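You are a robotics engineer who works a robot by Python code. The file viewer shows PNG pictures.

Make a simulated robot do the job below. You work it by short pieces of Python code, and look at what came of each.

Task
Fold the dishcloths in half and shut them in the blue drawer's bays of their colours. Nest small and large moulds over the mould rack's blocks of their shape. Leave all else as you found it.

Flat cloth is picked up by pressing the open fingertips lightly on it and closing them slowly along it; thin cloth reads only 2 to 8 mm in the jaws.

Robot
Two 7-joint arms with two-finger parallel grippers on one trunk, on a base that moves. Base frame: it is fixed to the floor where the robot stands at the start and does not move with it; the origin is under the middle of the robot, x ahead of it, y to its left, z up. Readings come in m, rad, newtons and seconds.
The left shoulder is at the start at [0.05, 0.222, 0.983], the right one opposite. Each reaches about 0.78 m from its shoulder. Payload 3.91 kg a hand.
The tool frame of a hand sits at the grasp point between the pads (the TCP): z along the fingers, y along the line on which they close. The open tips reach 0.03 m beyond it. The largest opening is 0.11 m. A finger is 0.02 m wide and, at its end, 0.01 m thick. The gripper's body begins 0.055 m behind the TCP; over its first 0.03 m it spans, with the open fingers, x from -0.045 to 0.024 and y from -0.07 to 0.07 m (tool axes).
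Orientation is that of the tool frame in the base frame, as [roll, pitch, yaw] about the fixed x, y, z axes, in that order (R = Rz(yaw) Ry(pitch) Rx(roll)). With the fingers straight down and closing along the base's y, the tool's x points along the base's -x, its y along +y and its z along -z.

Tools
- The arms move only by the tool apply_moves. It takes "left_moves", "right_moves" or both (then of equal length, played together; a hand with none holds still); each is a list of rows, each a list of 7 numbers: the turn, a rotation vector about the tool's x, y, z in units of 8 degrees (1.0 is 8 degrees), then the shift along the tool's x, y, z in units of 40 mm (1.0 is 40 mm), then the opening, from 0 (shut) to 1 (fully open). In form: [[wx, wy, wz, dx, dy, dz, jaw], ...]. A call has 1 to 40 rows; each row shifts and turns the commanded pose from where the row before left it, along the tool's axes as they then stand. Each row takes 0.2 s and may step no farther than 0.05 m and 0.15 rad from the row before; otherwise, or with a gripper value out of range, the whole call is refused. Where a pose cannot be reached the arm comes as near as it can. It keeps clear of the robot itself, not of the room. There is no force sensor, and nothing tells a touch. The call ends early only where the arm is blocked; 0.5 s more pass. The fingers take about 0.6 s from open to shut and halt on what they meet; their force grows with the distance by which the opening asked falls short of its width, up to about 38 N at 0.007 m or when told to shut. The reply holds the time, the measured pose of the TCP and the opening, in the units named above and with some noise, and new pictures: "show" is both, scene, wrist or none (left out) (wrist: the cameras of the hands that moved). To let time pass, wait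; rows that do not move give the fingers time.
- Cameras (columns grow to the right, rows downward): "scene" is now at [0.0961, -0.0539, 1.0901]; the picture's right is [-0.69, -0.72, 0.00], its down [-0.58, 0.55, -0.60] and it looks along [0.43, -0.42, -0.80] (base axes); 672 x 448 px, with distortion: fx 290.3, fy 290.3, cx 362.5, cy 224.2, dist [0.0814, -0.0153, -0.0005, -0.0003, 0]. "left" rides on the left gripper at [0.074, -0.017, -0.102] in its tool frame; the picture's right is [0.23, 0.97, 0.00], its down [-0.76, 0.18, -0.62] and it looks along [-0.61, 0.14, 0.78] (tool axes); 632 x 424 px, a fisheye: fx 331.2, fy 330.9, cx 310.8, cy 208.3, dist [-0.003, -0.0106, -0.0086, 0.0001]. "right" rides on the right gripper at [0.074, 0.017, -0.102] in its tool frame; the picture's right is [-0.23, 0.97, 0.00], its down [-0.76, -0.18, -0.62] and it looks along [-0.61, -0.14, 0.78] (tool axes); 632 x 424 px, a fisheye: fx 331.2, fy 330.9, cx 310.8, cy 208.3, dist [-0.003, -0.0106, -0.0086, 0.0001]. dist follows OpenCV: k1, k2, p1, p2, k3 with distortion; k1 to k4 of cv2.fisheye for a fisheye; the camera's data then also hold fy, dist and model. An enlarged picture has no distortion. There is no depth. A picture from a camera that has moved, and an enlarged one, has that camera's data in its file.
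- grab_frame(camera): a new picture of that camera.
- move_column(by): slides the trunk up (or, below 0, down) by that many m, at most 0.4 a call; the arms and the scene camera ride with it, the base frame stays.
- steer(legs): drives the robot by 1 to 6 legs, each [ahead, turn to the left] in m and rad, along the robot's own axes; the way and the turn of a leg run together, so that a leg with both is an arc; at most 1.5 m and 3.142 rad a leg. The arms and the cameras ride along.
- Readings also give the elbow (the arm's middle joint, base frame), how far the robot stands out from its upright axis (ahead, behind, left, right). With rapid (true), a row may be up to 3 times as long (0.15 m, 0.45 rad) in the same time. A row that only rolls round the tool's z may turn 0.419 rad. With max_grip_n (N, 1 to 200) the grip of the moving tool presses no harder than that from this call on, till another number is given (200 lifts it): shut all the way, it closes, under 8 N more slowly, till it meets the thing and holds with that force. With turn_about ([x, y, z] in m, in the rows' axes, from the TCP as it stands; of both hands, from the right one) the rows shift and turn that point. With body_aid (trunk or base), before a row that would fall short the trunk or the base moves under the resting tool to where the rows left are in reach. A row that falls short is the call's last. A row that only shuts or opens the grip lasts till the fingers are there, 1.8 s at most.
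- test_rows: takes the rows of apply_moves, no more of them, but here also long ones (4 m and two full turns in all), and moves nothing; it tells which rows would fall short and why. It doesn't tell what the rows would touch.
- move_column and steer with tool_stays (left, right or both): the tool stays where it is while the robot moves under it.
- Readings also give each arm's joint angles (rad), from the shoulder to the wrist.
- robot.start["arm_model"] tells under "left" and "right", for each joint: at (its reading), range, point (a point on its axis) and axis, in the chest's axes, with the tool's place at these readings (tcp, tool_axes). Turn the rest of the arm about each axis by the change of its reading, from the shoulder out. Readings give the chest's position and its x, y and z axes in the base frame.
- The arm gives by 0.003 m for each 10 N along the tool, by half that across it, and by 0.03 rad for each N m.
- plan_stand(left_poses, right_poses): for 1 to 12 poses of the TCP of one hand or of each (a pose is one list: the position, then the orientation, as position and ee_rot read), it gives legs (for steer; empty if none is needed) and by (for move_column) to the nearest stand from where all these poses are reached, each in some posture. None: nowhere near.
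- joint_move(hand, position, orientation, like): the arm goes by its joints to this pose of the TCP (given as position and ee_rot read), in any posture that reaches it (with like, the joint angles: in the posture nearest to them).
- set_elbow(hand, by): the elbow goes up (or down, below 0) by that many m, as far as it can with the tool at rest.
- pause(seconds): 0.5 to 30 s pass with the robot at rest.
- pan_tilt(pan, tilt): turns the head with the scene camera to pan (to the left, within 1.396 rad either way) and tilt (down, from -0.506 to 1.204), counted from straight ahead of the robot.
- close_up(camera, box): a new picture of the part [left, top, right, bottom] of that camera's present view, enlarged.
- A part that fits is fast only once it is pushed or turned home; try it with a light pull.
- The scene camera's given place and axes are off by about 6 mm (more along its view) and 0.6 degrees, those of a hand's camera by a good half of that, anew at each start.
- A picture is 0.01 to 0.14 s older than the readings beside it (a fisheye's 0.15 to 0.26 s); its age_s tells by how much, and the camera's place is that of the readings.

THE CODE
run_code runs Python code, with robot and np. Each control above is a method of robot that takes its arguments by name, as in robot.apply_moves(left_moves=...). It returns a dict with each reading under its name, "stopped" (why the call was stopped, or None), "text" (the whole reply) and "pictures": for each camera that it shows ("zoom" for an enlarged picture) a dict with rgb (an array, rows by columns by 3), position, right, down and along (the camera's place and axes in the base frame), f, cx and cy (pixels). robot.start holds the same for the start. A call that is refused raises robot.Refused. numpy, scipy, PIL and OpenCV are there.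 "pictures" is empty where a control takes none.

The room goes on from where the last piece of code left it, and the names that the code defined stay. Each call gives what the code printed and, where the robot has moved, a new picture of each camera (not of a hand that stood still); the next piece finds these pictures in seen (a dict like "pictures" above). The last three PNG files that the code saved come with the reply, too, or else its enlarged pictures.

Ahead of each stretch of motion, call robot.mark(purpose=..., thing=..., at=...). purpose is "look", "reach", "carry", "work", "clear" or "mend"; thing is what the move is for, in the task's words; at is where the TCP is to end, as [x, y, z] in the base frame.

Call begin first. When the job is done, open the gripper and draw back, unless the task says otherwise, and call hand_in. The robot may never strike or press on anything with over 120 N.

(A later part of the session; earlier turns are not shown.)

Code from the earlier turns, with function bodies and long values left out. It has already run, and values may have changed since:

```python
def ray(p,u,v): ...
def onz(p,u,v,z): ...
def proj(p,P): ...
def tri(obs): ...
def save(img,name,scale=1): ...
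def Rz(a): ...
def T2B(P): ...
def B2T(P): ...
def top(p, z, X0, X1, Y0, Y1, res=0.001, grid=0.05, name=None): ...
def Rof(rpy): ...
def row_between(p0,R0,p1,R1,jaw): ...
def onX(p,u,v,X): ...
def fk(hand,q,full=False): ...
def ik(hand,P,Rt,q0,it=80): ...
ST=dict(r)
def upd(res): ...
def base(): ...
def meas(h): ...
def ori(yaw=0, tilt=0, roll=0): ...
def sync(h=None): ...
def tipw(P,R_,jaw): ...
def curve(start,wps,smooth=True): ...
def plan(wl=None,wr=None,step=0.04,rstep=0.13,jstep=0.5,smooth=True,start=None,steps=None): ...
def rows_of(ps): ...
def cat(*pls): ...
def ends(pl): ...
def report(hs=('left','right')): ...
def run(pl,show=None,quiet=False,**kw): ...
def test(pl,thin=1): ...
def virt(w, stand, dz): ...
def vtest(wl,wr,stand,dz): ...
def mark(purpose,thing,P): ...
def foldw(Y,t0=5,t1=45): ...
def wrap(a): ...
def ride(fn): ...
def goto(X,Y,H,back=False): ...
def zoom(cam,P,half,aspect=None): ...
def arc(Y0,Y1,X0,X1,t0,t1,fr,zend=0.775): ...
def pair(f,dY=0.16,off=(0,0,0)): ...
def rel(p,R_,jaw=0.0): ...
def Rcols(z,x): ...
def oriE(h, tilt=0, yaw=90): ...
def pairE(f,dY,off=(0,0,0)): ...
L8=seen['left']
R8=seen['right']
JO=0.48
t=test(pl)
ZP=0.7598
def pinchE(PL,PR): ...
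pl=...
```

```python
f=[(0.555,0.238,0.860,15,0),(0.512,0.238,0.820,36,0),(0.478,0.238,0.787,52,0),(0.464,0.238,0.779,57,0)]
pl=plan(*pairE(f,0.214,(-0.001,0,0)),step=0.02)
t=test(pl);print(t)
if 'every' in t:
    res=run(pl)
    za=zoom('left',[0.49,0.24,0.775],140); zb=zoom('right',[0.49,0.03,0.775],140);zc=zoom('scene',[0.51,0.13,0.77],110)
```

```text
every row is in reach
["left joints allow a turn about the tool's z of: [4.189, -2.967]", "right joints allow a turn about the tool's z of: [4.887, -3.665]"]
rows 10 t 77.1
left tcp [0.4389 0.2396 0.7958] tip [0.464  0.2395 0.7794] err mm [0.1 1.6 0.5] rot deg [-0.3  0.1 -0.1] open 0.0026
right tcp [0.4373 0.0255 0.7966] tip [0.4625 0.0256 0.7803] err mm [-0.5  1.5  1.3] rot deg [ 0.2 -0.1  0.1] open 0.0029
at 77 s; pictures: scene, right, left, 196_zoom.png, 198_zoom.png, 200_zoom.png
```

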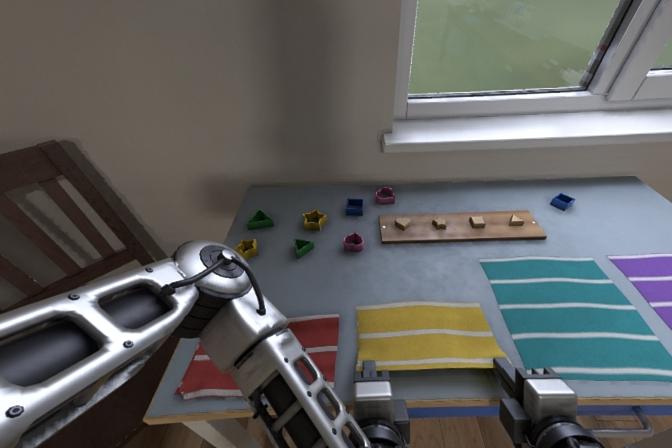

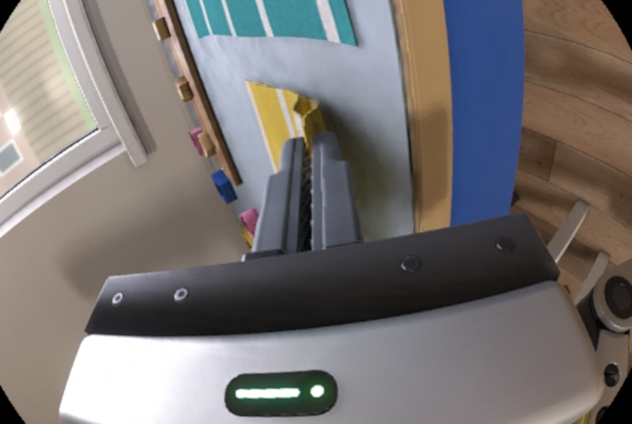

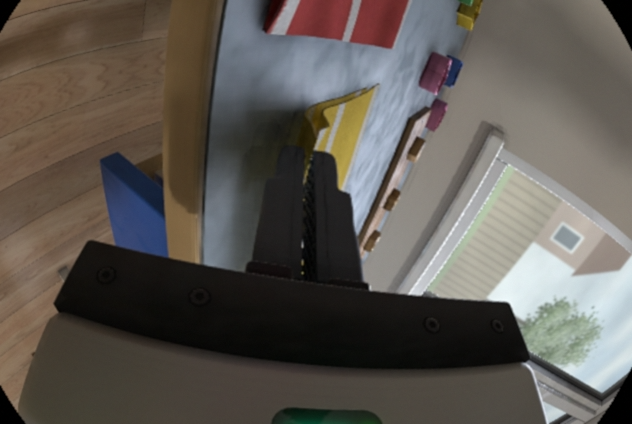

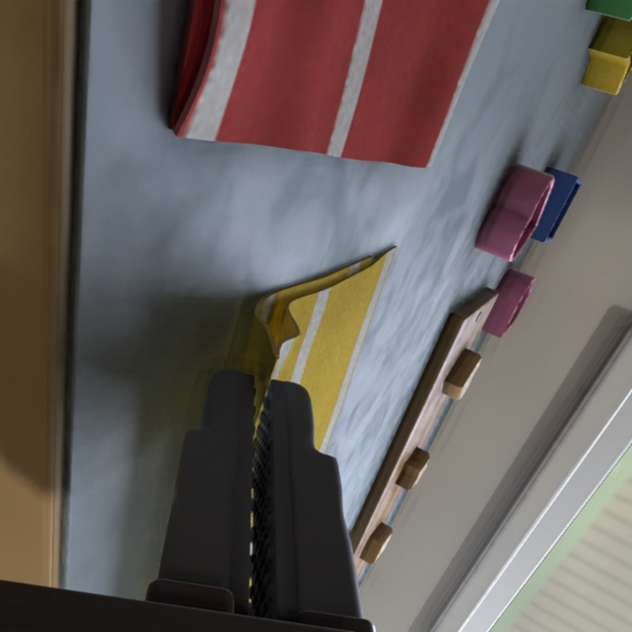

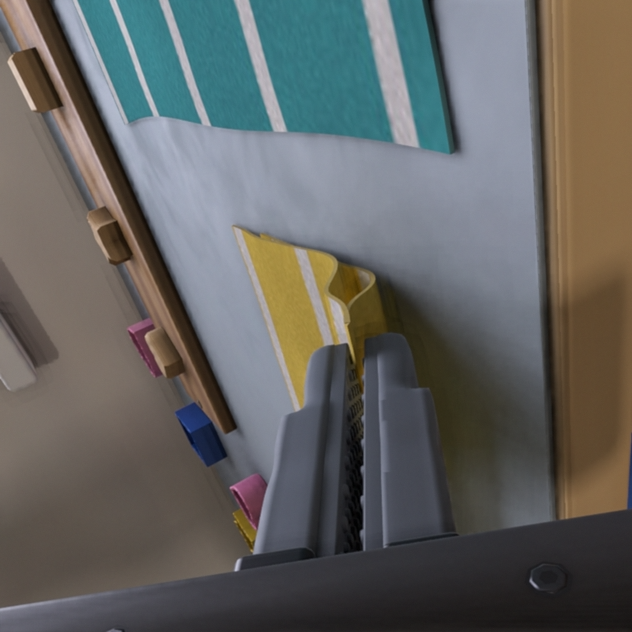

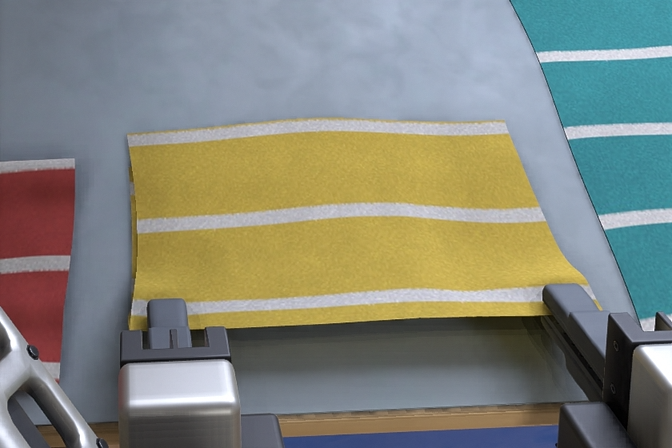

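```python
MS8=[zoom('scene',[0.83,0.42,0.77],70),zoom('scene',[0.87,0.18,0.77],60),zoom('scene',[0.82,-0.08,0.77],65),zoom('scene',[0.90,-0.31,0.77],55)]
def release_fold(Y,dY):
    p2=plan(*pairE([(0.460,Y,0.782,57,0.12)],dY),jstep=0.07)
    p3=plan(*pairE([(0.440,Y,0.786,46,0.15),(0.424,Y,0.80,34,0.2),(0.428,Y,0.835,17,0.35),(0.46,Y,0.875,0,JO)],dY),step=0.02,start=ends(p2))
    t=test(cat(p2,p3));print(t)
    if 'every' in t: return run(cat(p2,p3))
mark('clear','yellow dishcloth',[0.46,0.238,0.905])
res=release_fold(0.238,0.214)
za=zoom('left',[0.50,0.20,0.765],140); zb=zoom('right',[0.50,0.06,0.765],140)
save(za,'a.png');save(zb,'b.png')
```

```text
every row is in reach
["left joints allow a turn about the tool's z of: [3.142, -2.967]", "right joints allow a turn about the tool's z of: [3.491, -2.443]"]
rows 11 t 79.9
left tcp [0.4609 0.2376 0.9061] tip [0.4607 0.2375 0.8761] err mm [ 0.9 -0.4  1.1] rot deg [-0.2  0.3 -0.1] open 0.0524
right tcp [0.4598 0.0257 0.907 ] tip [0.4597 0.0257 0.877 ] err mm [-0.2  1.7  2. ] rot deg [ 0.1  0.1 -0.1] open 0.0532
at 80 s; pictures: scene, right, left, a.png, b.png
```

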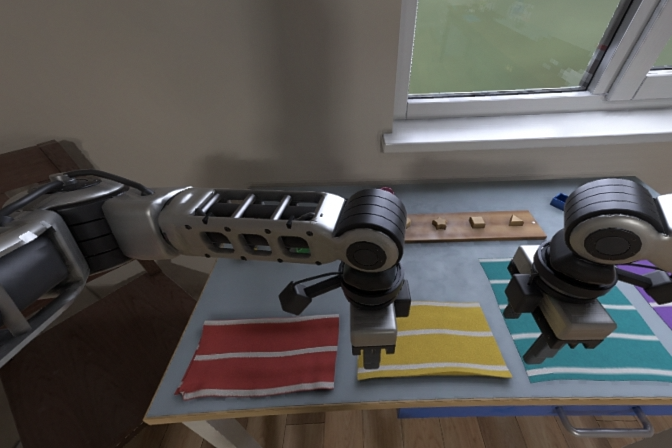

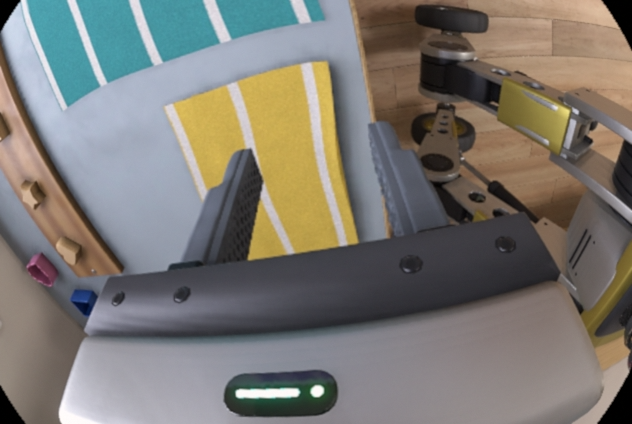

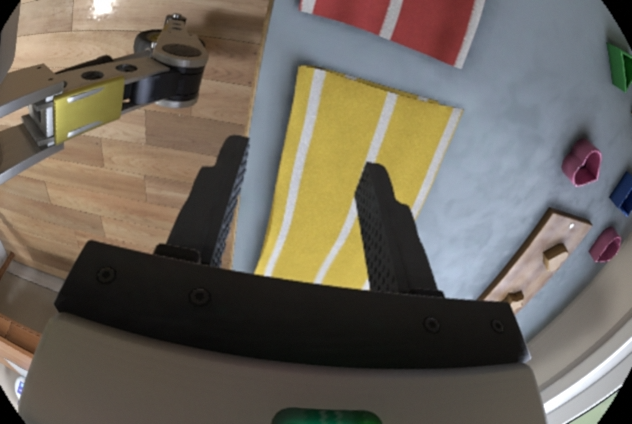

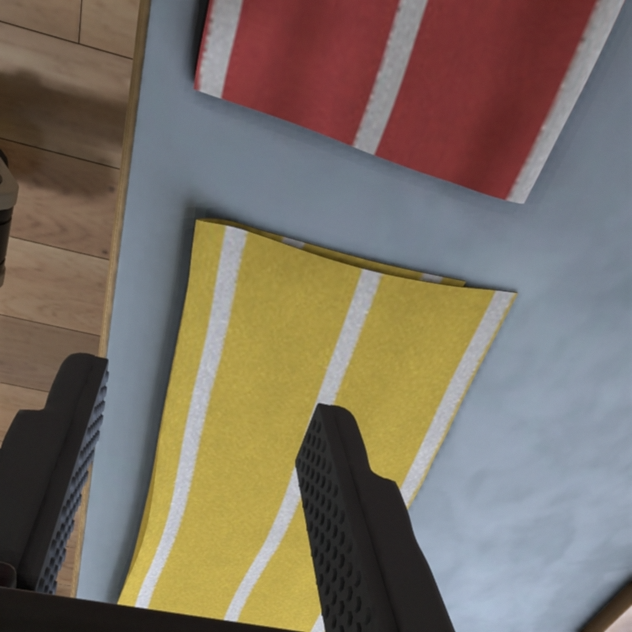

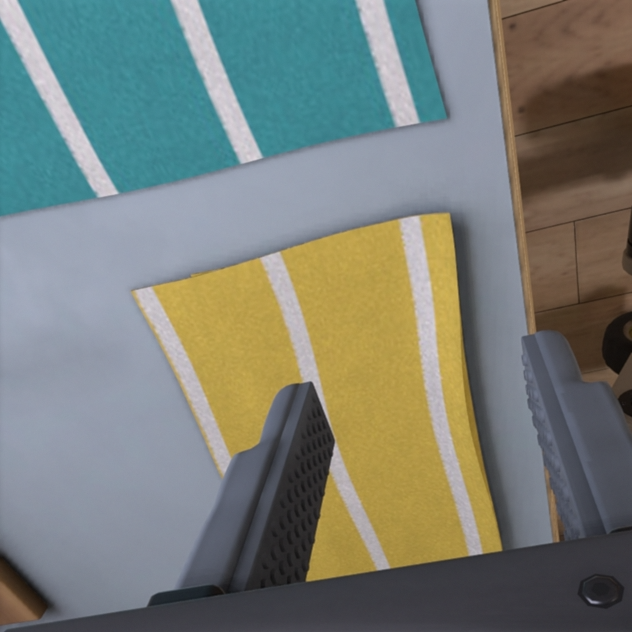

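```python
R9=seen['right'];L9=seen['left']
def toRob(P):
    b=base(); return Rz(-np.radians(b[2]))@(np.array(P)-np.array([b[0],b[1],0]))
za=robot.close_up(camera='right',box=[400,0,632,400])['pictures']['zoom']; save(za,'a.png',1.5); save(R9,'b.png',2)
for u,v in [(442,75),(535,105),(565,270),(600,160),(590,335)]:
    print((u,v),[toRob(B2T(onz(R9,u,v,z))).round(3) for z in (0.1,0.3,0.5,0.68)])
```

```text
(442, 75) [array([-0.02 , -0.006,  0.1  ]), array([ 0.06 , -0.065,  0.3  ]), array([ 0.139, -0.123,  0.5  ]), array([ 0.211, -0.175,  0.68 ])]
(535, 105) [array([-0.386,  0.079,  0.1  ]), array([-0.226,  0.002,  0.3  ]), array([-0.065, -0.075,  0.5  ]), array([ 0.079, -0.144,  0.68 ])]
(565, 270) [array([-0.992,  1.031,  0.1  ]), array([-0.698,  0.745,  0.3  ]), array([-0.405,  0.459,  0.5  ]), array([-0.141,  0.201,  0.68 ])]
(600, 160) [array([-0.856,  0.302,  0.1  ]), array([-0.593,  0.176,  0.3  ]), array([-0.329,  0.05 ,  0.5  ]), array([-0.092, -0.063,  0.68 ])]
(590, 335) [array([-2.143,  2.261,  0.1  ]), array([-1.597,  1.704,  0.3  ]), array([-1.05 ,  1.148,  0.5  ]), array([-0.558,  0.647,  0.68 ])]
at 80 s; pictures: a.png, b.png
```

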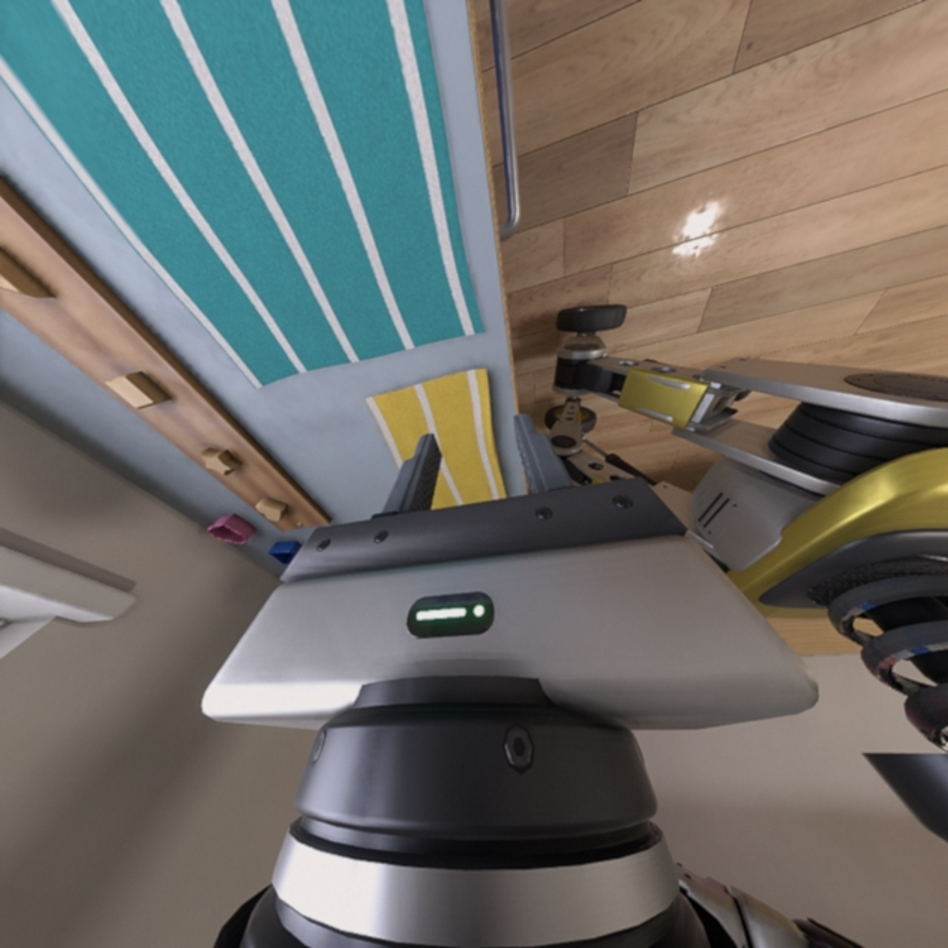

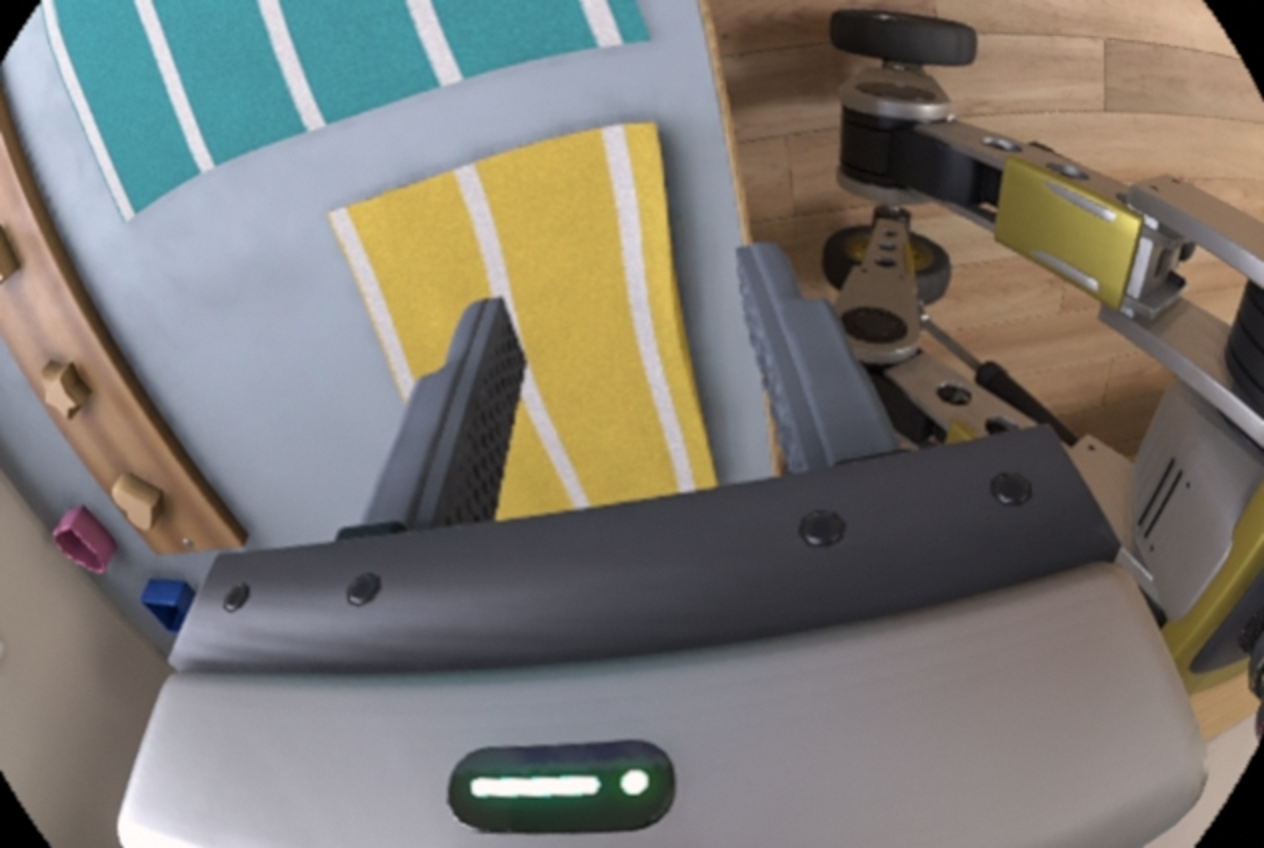

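```python
mark('reach','teal dishcloth',[0.572,-0.05,0.79])
res=goto(0.14,-0.30,10); report()
S10=res['pictures']['scene']
top(S10,0.762,0.40,0.76,-0.65,0.05,0.0006,0.02,'a.png')
```

```text
[[0, -1.4309089647390154], [0.5655297305531825, 0], [0, 1.7477988572157919]] [ 0.1295 -0.3065 10.1782]
left tcp [ 0.4422 -0.2291  0.9053] tip [ 0.4422 -0.2292  0.8753] err mm [0. 0. 0.] rot deg [0. 0. 0.] open 0.0524
right tcp [ 0.5096 -0.4321  0.9067] tip [ 0.5096 -0.4321  0.8767] err mm [0. 0. 0.] rot deg [0. 0. 0.] open 0.0532
at 91 s; pictures: scene, right, left, a.png
```

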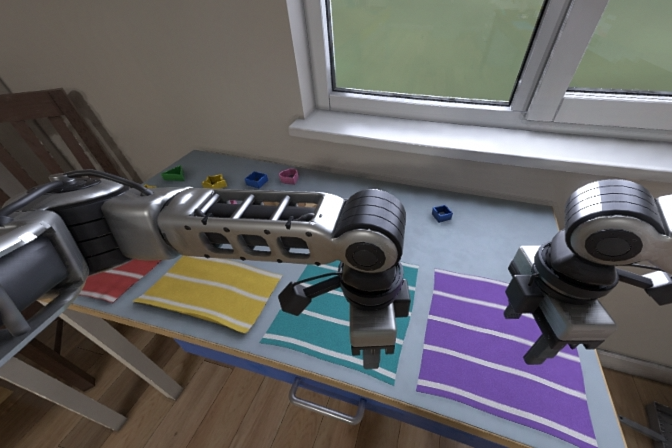

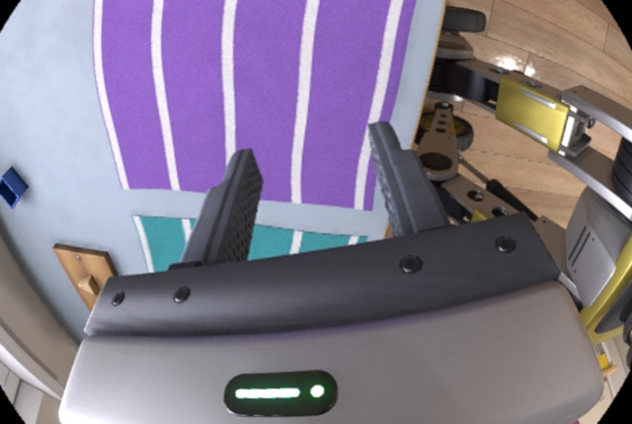

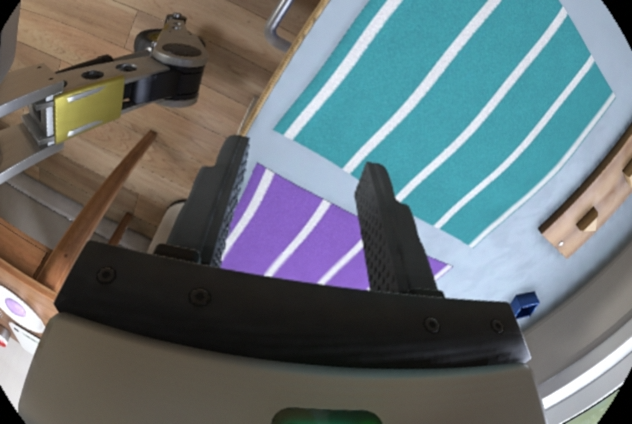

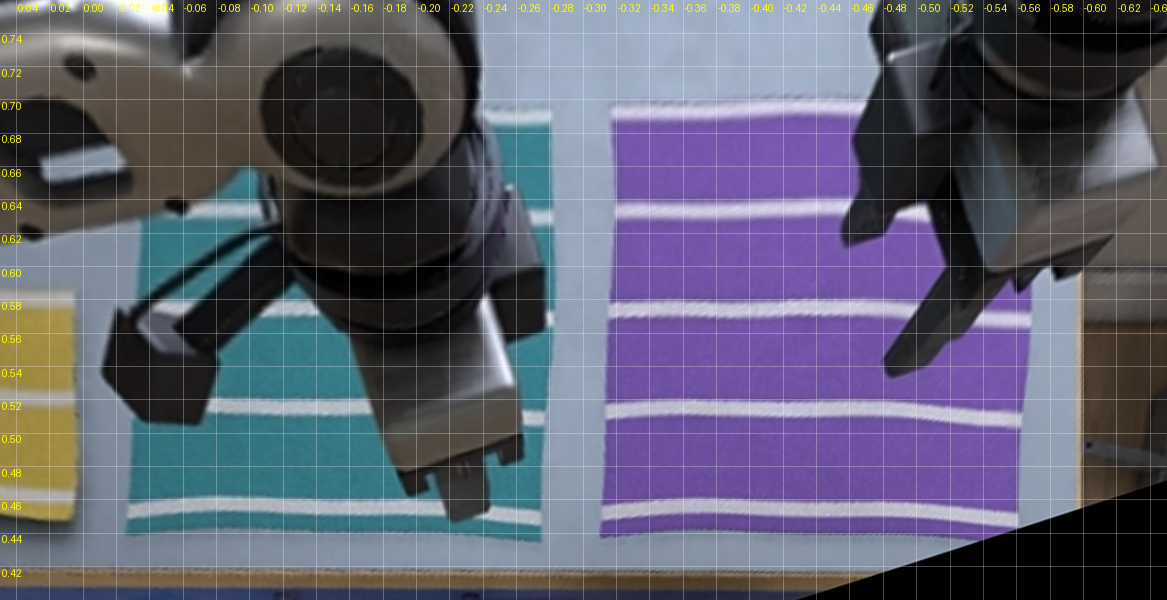

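```python
def hoverE(YL,YR,viaL,viaR,X=0.572):
    pl=plan([viaL,tipw([X,YL,0.80],oriE('left'),JO)],[viaR,tipw([X-0.002,YR,0.80],oriE('right'),JO)],step=0.04)
    t=test(pl);print(t)
    if 'every' in t:
        run(pl)
        La=robot.grab_frame(camera='left')['pictures']['left'];Ra=robot.grab_frame(camera='right')['pictures']['right']
        i1=top(La,0.762,0.42,0.73,YL-0.09,YL+0.06,0.0005,0.01);i2=top(Ra,0.762,0.42,0.73,YR-0.06,YR+0.09,0.0005,0.01)
        save(np.hstack([np.array(i1),np.array(i2)]),'a.png',1.6)
hoverE(-0.048,-0.261,tipw([0.53,-0.11,0.855],oriE('left',0,82),JO),tipw([0.55,-0.32,0.855],oriE('right',0,98),JO))
```

```text
every row is in reach
["left joints allow a turn about the tool's z of: [2.094, -4.887]", "right joints allow a turn about the tool's z of: [3.84, -2.793]"]
rows 7 t 92.8
left tcp [ 0.5717 -0.048   0.8299] tip [ 0.5716 -0.0482  0.7999] err mm [-0.3  0.  -0.1] rot deg [-0.4  0.1  0.1] open 0.0524
right tcp [ 0.5704 -0.2596  0.8298] tip [ 0.5704 -0.2597  0.7998] err mm [ 0.4  1.4 -0.2] rot deg [-0.2 -0.  -0.2] open 0.0532
at 93 s; pictures: scene, right, left, a.png
```

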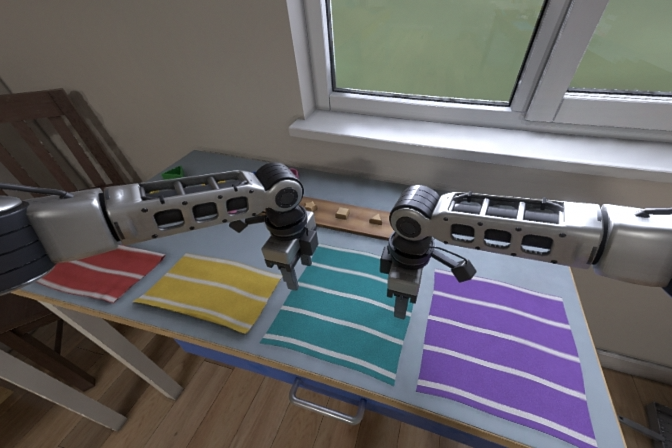

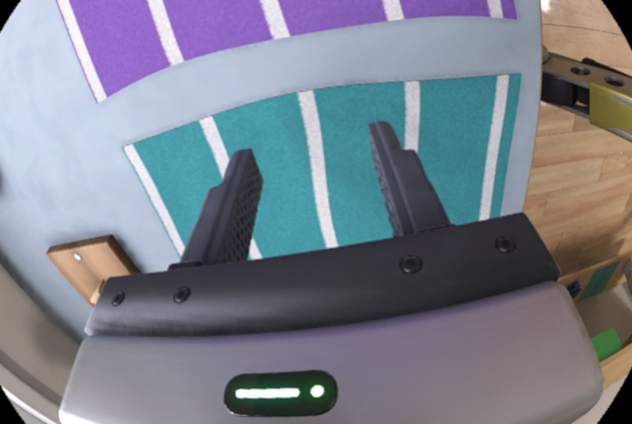

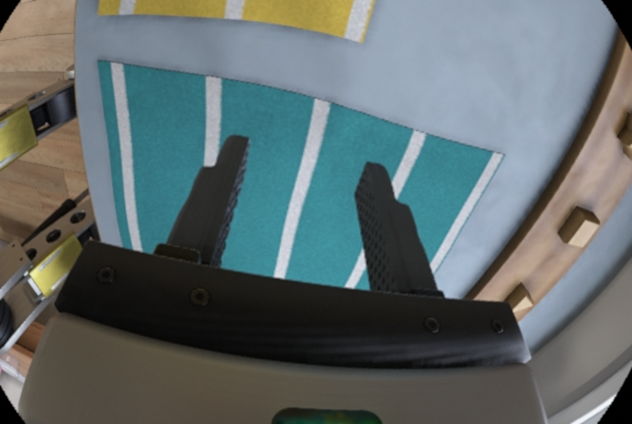

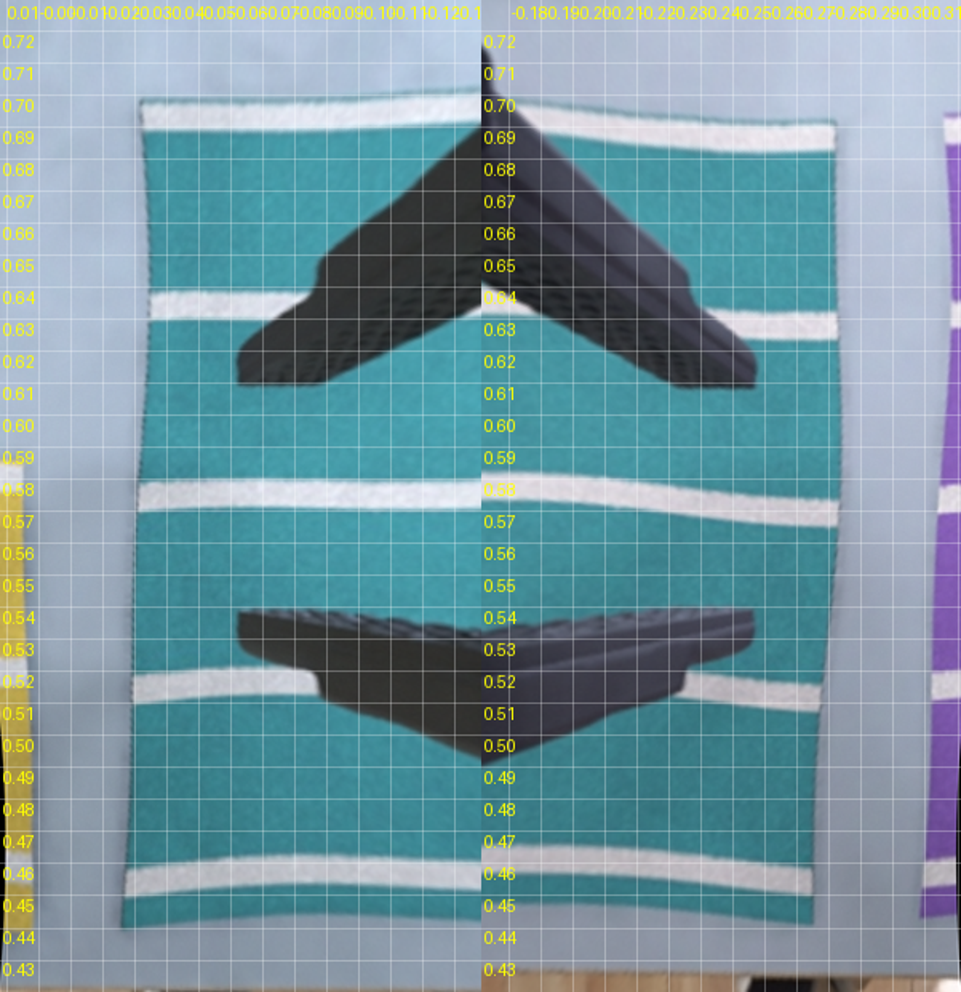

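```python
def pinchE(PL,PR):
    p1=plan([tipw([*PL,0.772],oriE('left'),JO),tipw([*PL,ZP],oriE('left'),JO)],[tipw([*PR,0.772],oriE('right'),JO),tipw([*PR,ZP],oriE('right'),JO)],steps=[0.02,0.008])
    d=np.array([0.009,0,0])
    p2=plan([tipw(np.r_[PL,ZP]+d,oriE('left'),0)],[tipw(np.r_[PR,ZP]+d,oriE('right'),0)],jstep=JO/7+1e-4,start=ends(p1))
    pl=cat(p1,p2)
    return run(pl)
def liftE(YL,YR,X=0.63):
    pl=plan([tipw([0.59,YL+0.001,0.82],oriE('left'),0),tipw([X,YL+0.002,0.878],oriE('left',5),0)],[tipw([0.588,YR-0.001,0.82],oriE('right'),0),tipw([X-0.001,YR-0.002,0.878],oriE('right',5),0)],step=0.024)
    f=[(0.598,YL+0.002,0.859,14,0),(0.55,YL+0.002,0.845,26,0),(0.505,YL+0.002,0.812,40,0),(0.478,YL+0.002,0.787,52,0),(0.464,YL+0.002,0.779,57,0)]
    p2=plan(*pairE(f,YL-YR+0.004,(-0.001,0,0)),step=0.02,start=ends(pl))
    t=test(cat(pl,p2));print(t)
    if 'every' in t: return run(cat(pl,p2))
res=pinchE([0.573,-0.049],[0.571,-0.259])
if all(0.0015<ST[h+'_opening']<0.008 for h in('left','right')):
    mark('work','teal dishcloth',[0.44,-0.047,0.795])
    res=liftE(-0.049,-0.259)
    za=zoom('left',[0.49,-0.04,0.775],140); zb=zoom('right',[0.49,-0.27,0.775],140)
```

```text
["left joints allow a turn about the tool's z of: [2.094, -4.014]", "right joints allow a turn about the tool's z of: [3.84, -2.793]"]
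rows 10 t 95.1
left tcp [ 0.5817 -0.0506  0.7911] tip [ 0.5816 -0.0504  0.7611] err mm [-0.3 -1.6  1.3] rot deg [0.2 0.1 0.3] open 0.0022
right tcp [ 0.5801 -0.258   0.7913] tip [ 0.58   -0.2579  0.7613] err mm [0.1 1.  1.5] rot deg [0.1 0.3 0. ] open 0.002
every row is in reach
["left joints allow a turn about the tool's z of: [3.665, -4.887]", "right joints allow a turn about the tool's z of: [2.967, -4.189]"]
rows 18 t 99.3
left tcp [ 0.4406 -0.0466  0.795 ] tip [ 0.4658 -0.0468  0.7788] err mm [ 1.8  0.4 -0.3] rot deg [-0.  -0.2 -0.4] open 0.0022
right tcp [ 0.4394 -0.2599  0.798 ] tip [ 0.4646 -0.2598  0.7818] err mm [1.6 1.1 2.7] rot deg [ 0.1 -0.2  0.1] open 0.0021
at 99 s; pictures: scene, right, left, 229_zoom.png, 231_zoom.png
```

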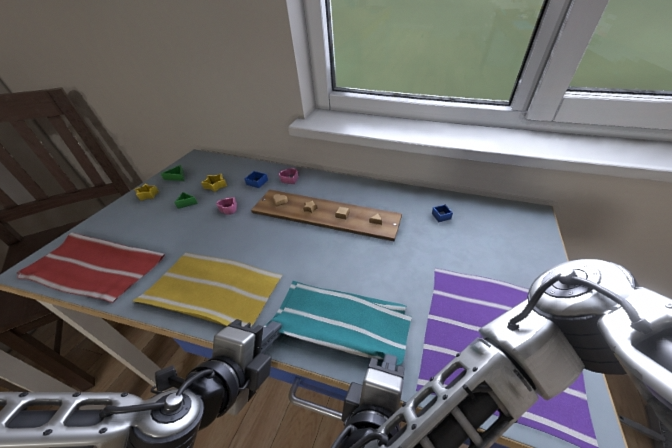

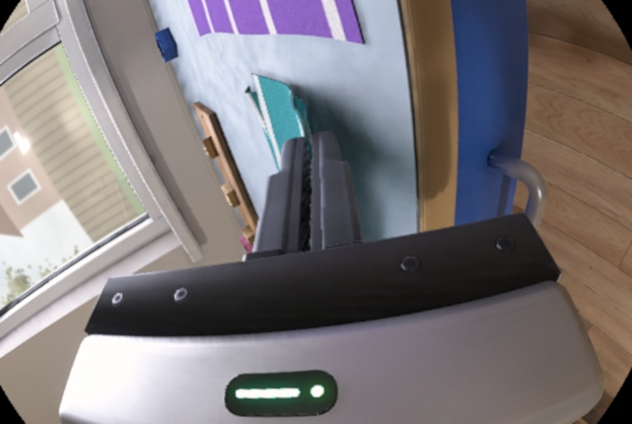

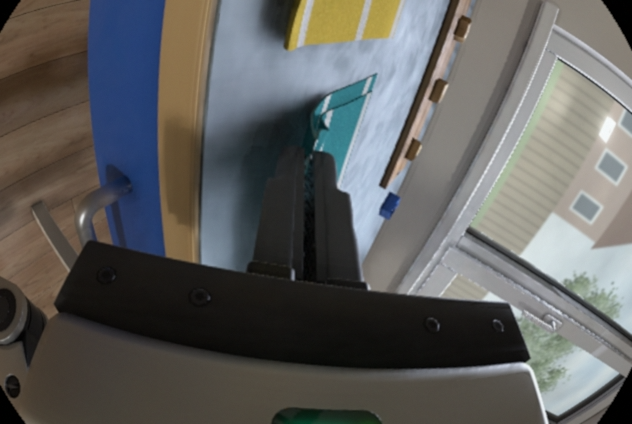

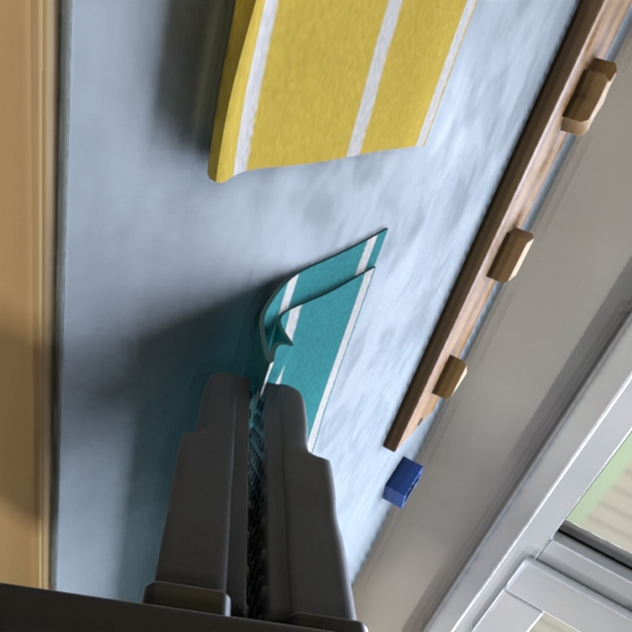

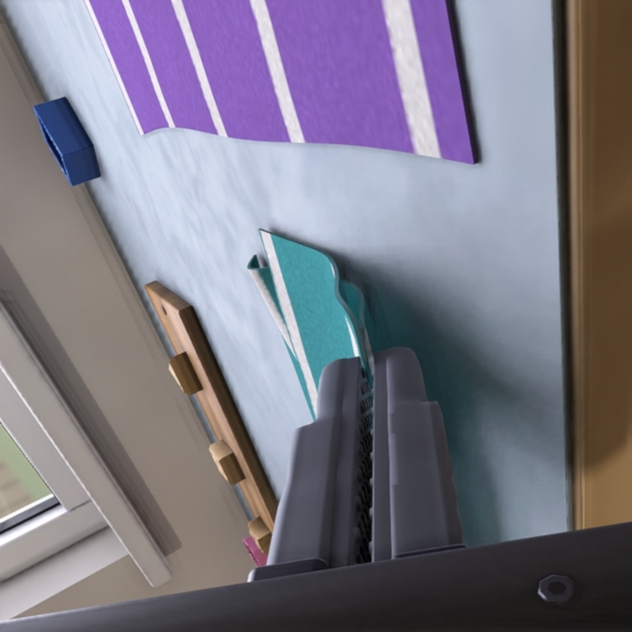

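```python
zc=zoom('scene',[0.53,-0.155,0.77],100); save(zc,'b.png',1.5); top(zc,0.764,0.44,0.64,-0.32,0.0,0.0003,0.02,'a.png')
zd=zoom('right',[0.58,-0.27,0.765],55); save(zd,'c.png')
```

```text
at 99 s; pictures: b.png, a.png, c.png
```

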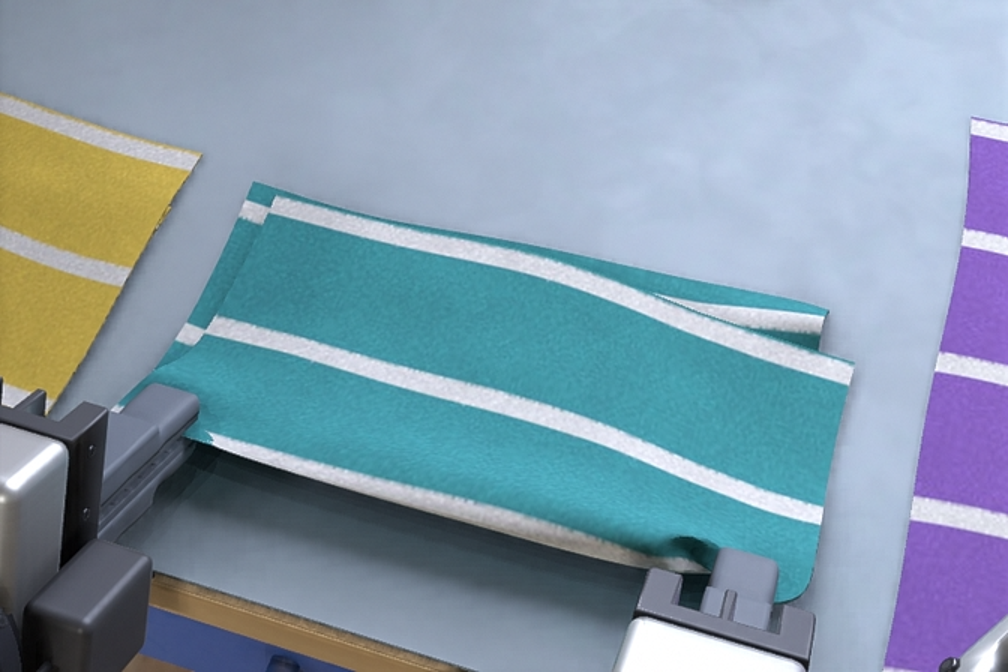

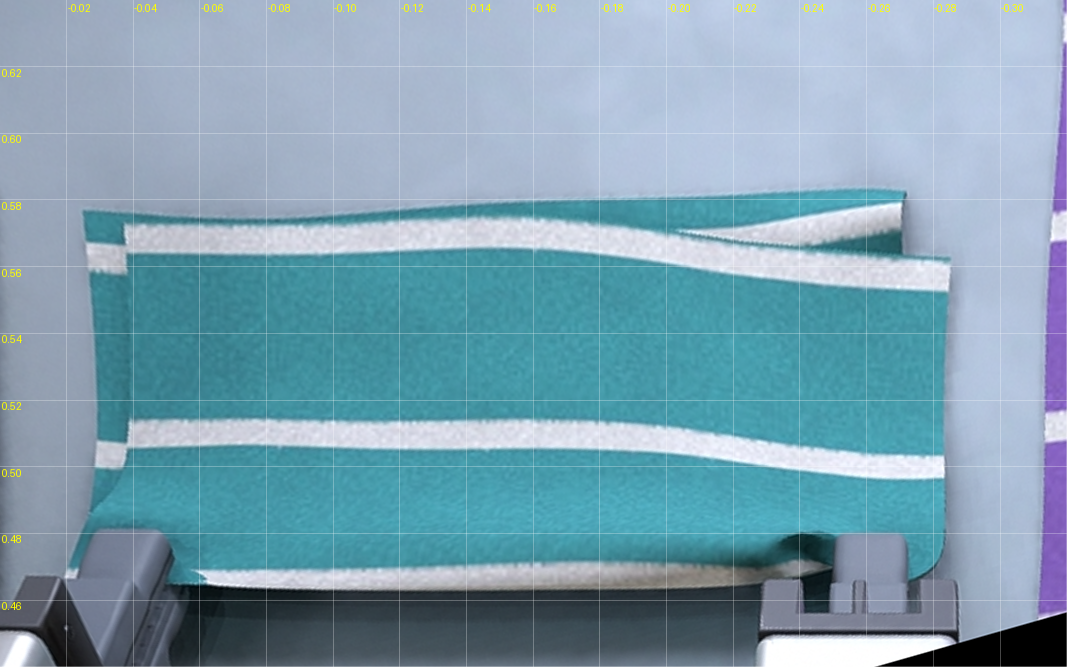

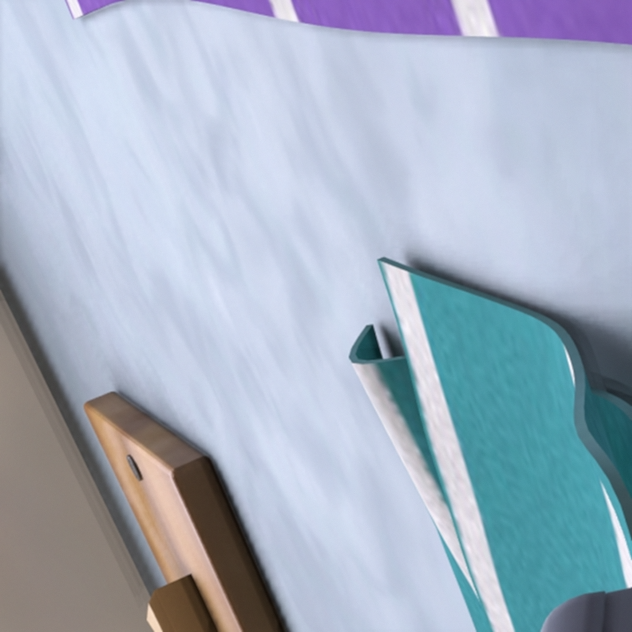

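```python
MS10=[zoom('scene',[0.90,-0.31,0.77],50),zoom('scene',[0.82,-0.1,0.77],55),zoom('scene',[0.82,0.08,0.77],55)]
mark('clear','teal dishcloth',[0.46,-0.047,0.905])
res=release_fold(-0.047,0.214)
if res:
    za=zoom('left',[0.50,-0.08,0.765],140); zb=zoom('right',[0.50,-0.23,0.765],140); save(za,'b.png');save(zb,'c.png')
    mark('reach','purple dishcloth',[0.572,-0.34,0.79])
    res=ride(lambda:robot.steer(legs=[[0,float(np.radians(-19))]])); print(base())
    hoverE(-0.338,-0.551,tipw([0.56,-0.28,0.85],oriE('left',0,98),JO),tipw([0.53,-0.48,0.85],oriE('right',0,82),JO))
```

```text
every row is in reach
["left joints allow a turn about the tool's z of: [2.443, -3.665]", "right joints allow a turn about the tool's z of: [2.967, -3.142]"]
rows 11 t 102.2
left tcp [ 0.4609 -0.0464  0.9061] tip [ 0.4609 -0.0464  0.8761] err mm [0.9 0.6 1.1] rot deg [0.1 0.1 0.1] open 0.0532
right tcp [ 0.4602 -0.2605  0.9053] tip [ 0.4601 -0.2604  0.8753] err mm [0.2 0.5 0.3] rot deg [0.1 0.1 0.2] open 0.0531
[ 0.1284 -0.3016 -9.1878]
every row is in reach
["left joints allow a turn about the tool's z of: [2.793, -3.84]", "right joints allow a turn about the tool's z of: [4.363, -2.094]"]
rows 6 t 105.4
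left tcp [ 0.5727 -0.3374  0.8299] tip [ 0.5725 -0.3373  0.7999] err mm [ 0.7  0.6 -0.1] rot deg [ 0.1  0.3 -0.2] open 0.0532
right tcp [ 0.5699 -0.5492  0.8301] tip [ 0.5699 -0.5493  0.8001] err mm [-0.1  1.8  0.1] rot deg [-0.1  0.1  0.3] open 0.0531
at 105 s; pictures: scene, right, left, b.png, c.png, a.png
```

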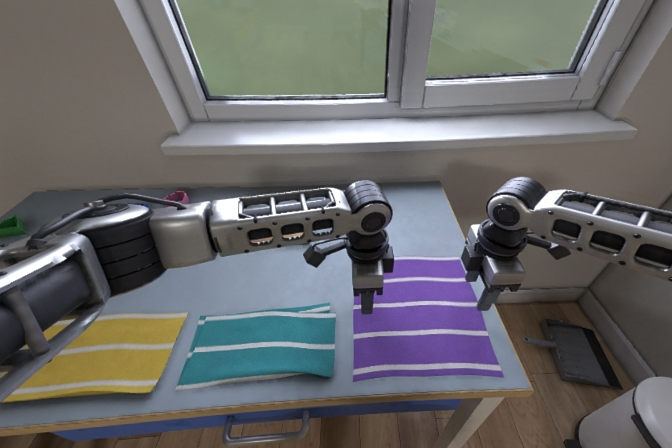

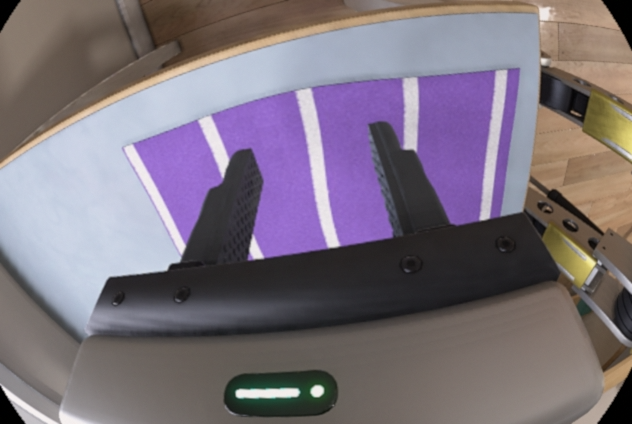

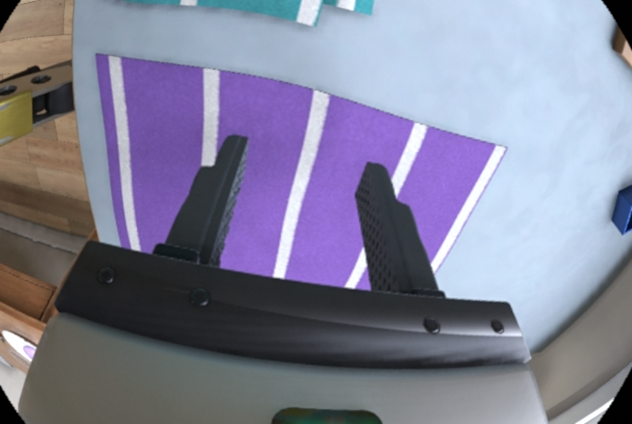

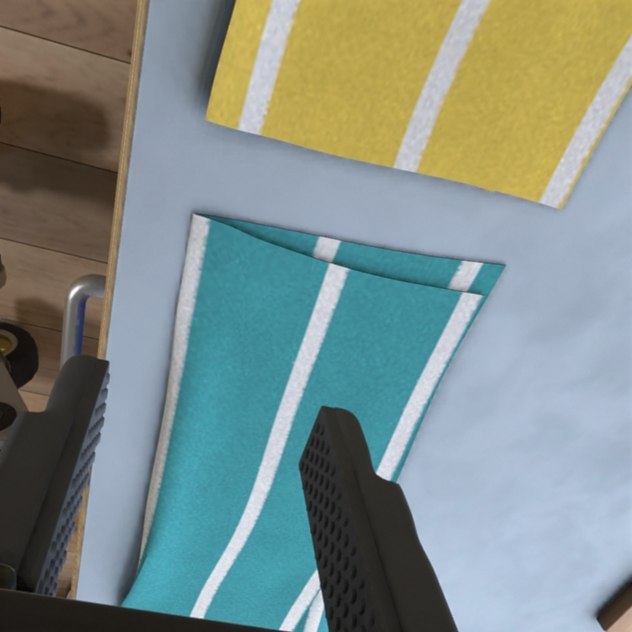

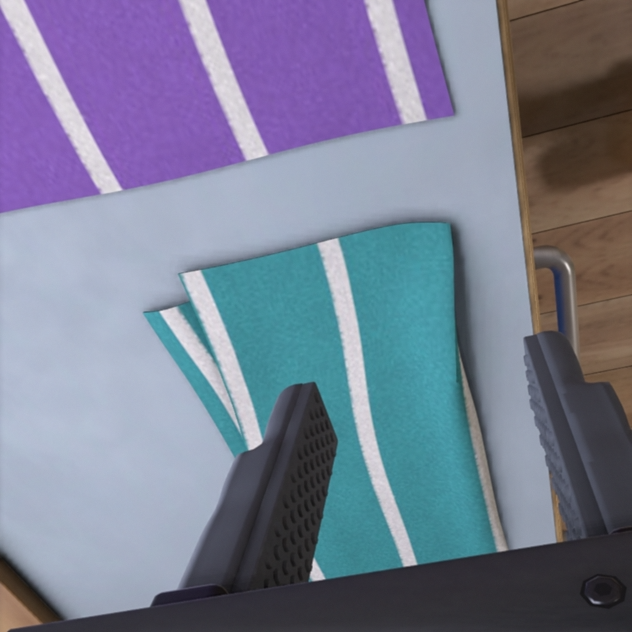

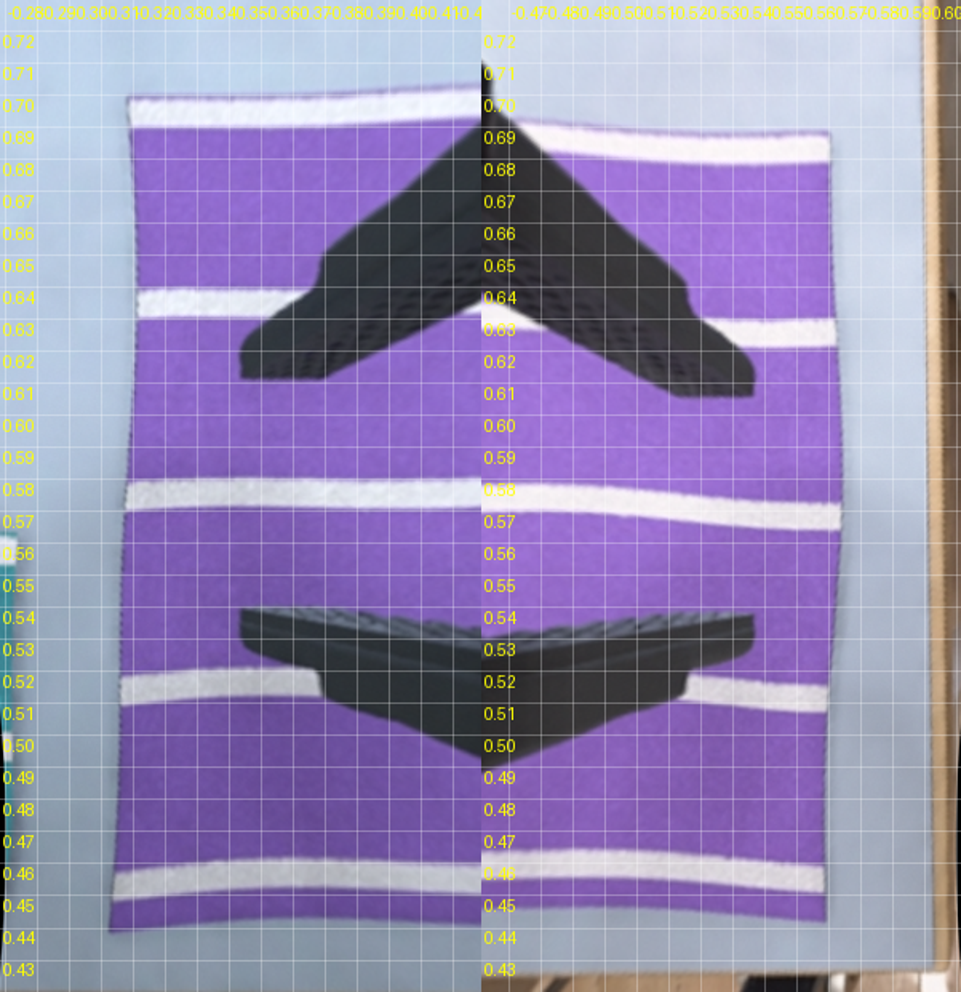

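```python
PL=[0.571,-0.336];PR=[0.567,-0.549]
p1=plan([tipw([*PL,0.772],oriE('left'),JO),tipw([*PL,ZP],oriE('left'),JO)],[tipw([*PR,0.772],oriE('right'),JO),tipw([*PR,ZP],oriE('right'),JO)],steps=[0.02,0.008])
p2=plan([tipw([*PL,ZP],oriE('left'),0)],[tipw([*PR,ZP],oriE('right'),0)],jstep=0.121,start=ends(p1))
res=run(cat(p1,p2))
if all(0.0015<ST[h+'_opening']<0.008 for h in('left','right')):
    mark('work','purple dishcloth',[0.44,-0.334,0.795])
    pl=plan([tipw([0.578,-0.335,0.83],oriE('left'),0),tipw([0.615,-0.334,0.886],oriE('left',5),0)],[tipw([0.575,-0.550,0.83],oriE('right'),0),tipw([0.614,-0.551,0.886],oriE('right',5),0)],step=0.024)
    res=run(pl)
    za=zoom('left',[0.61,-0.33,0.81],100); zb=zoom('right',[0.61,-0.56,0.81],100)
```

```text
["left joints allow a turn about the tool's z of: [2.793, -3.84]", "right joints allow a turn about the tool's z of: [4.712, -2.094]"]
rows 7 t 113.0
left tcp [ 0.5711 -0.3373  0.7911] tip [ 0.5712 -0.3373  0.7611] err mm [ 0.1 -1.3  1.3] rot deg [ 0.  -0.2  0.2] open 0.0024
right tcp [ 0.5674 -0.5486  0.7923] tip [ 0.5674 -0.5485  0.7623] err mm [0.4 0.4 2.5] rot deg [ 0.2 -0.1  0.2] open 0.0033
["left joints allow a turn about the tool's z of: [2.793, -3.491]", "right joints allow a turn about the tool's z of: [4.189, -2.094]"]
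rows 6 t 114.7
left tcp [ 0.613  -0.3343  0.9186] tip [ 0.6154 -0.3346  0.8887] err mm [ 0.6 -0.3  2.7] rot deg [-0.6  0.4  0. ] open 0.0024
right tcp [ 0.6102 -0.5502  0.9156] tip [ 0.6127 -0.5501  0.8857] err mm [-1.2  0.8 -0.3] rot deg [ 0.2  0.2 -0. ] open 0.0033
at 116 s; pictures: scene, right, left, 258_zoom.png, 260_zoom.png
```

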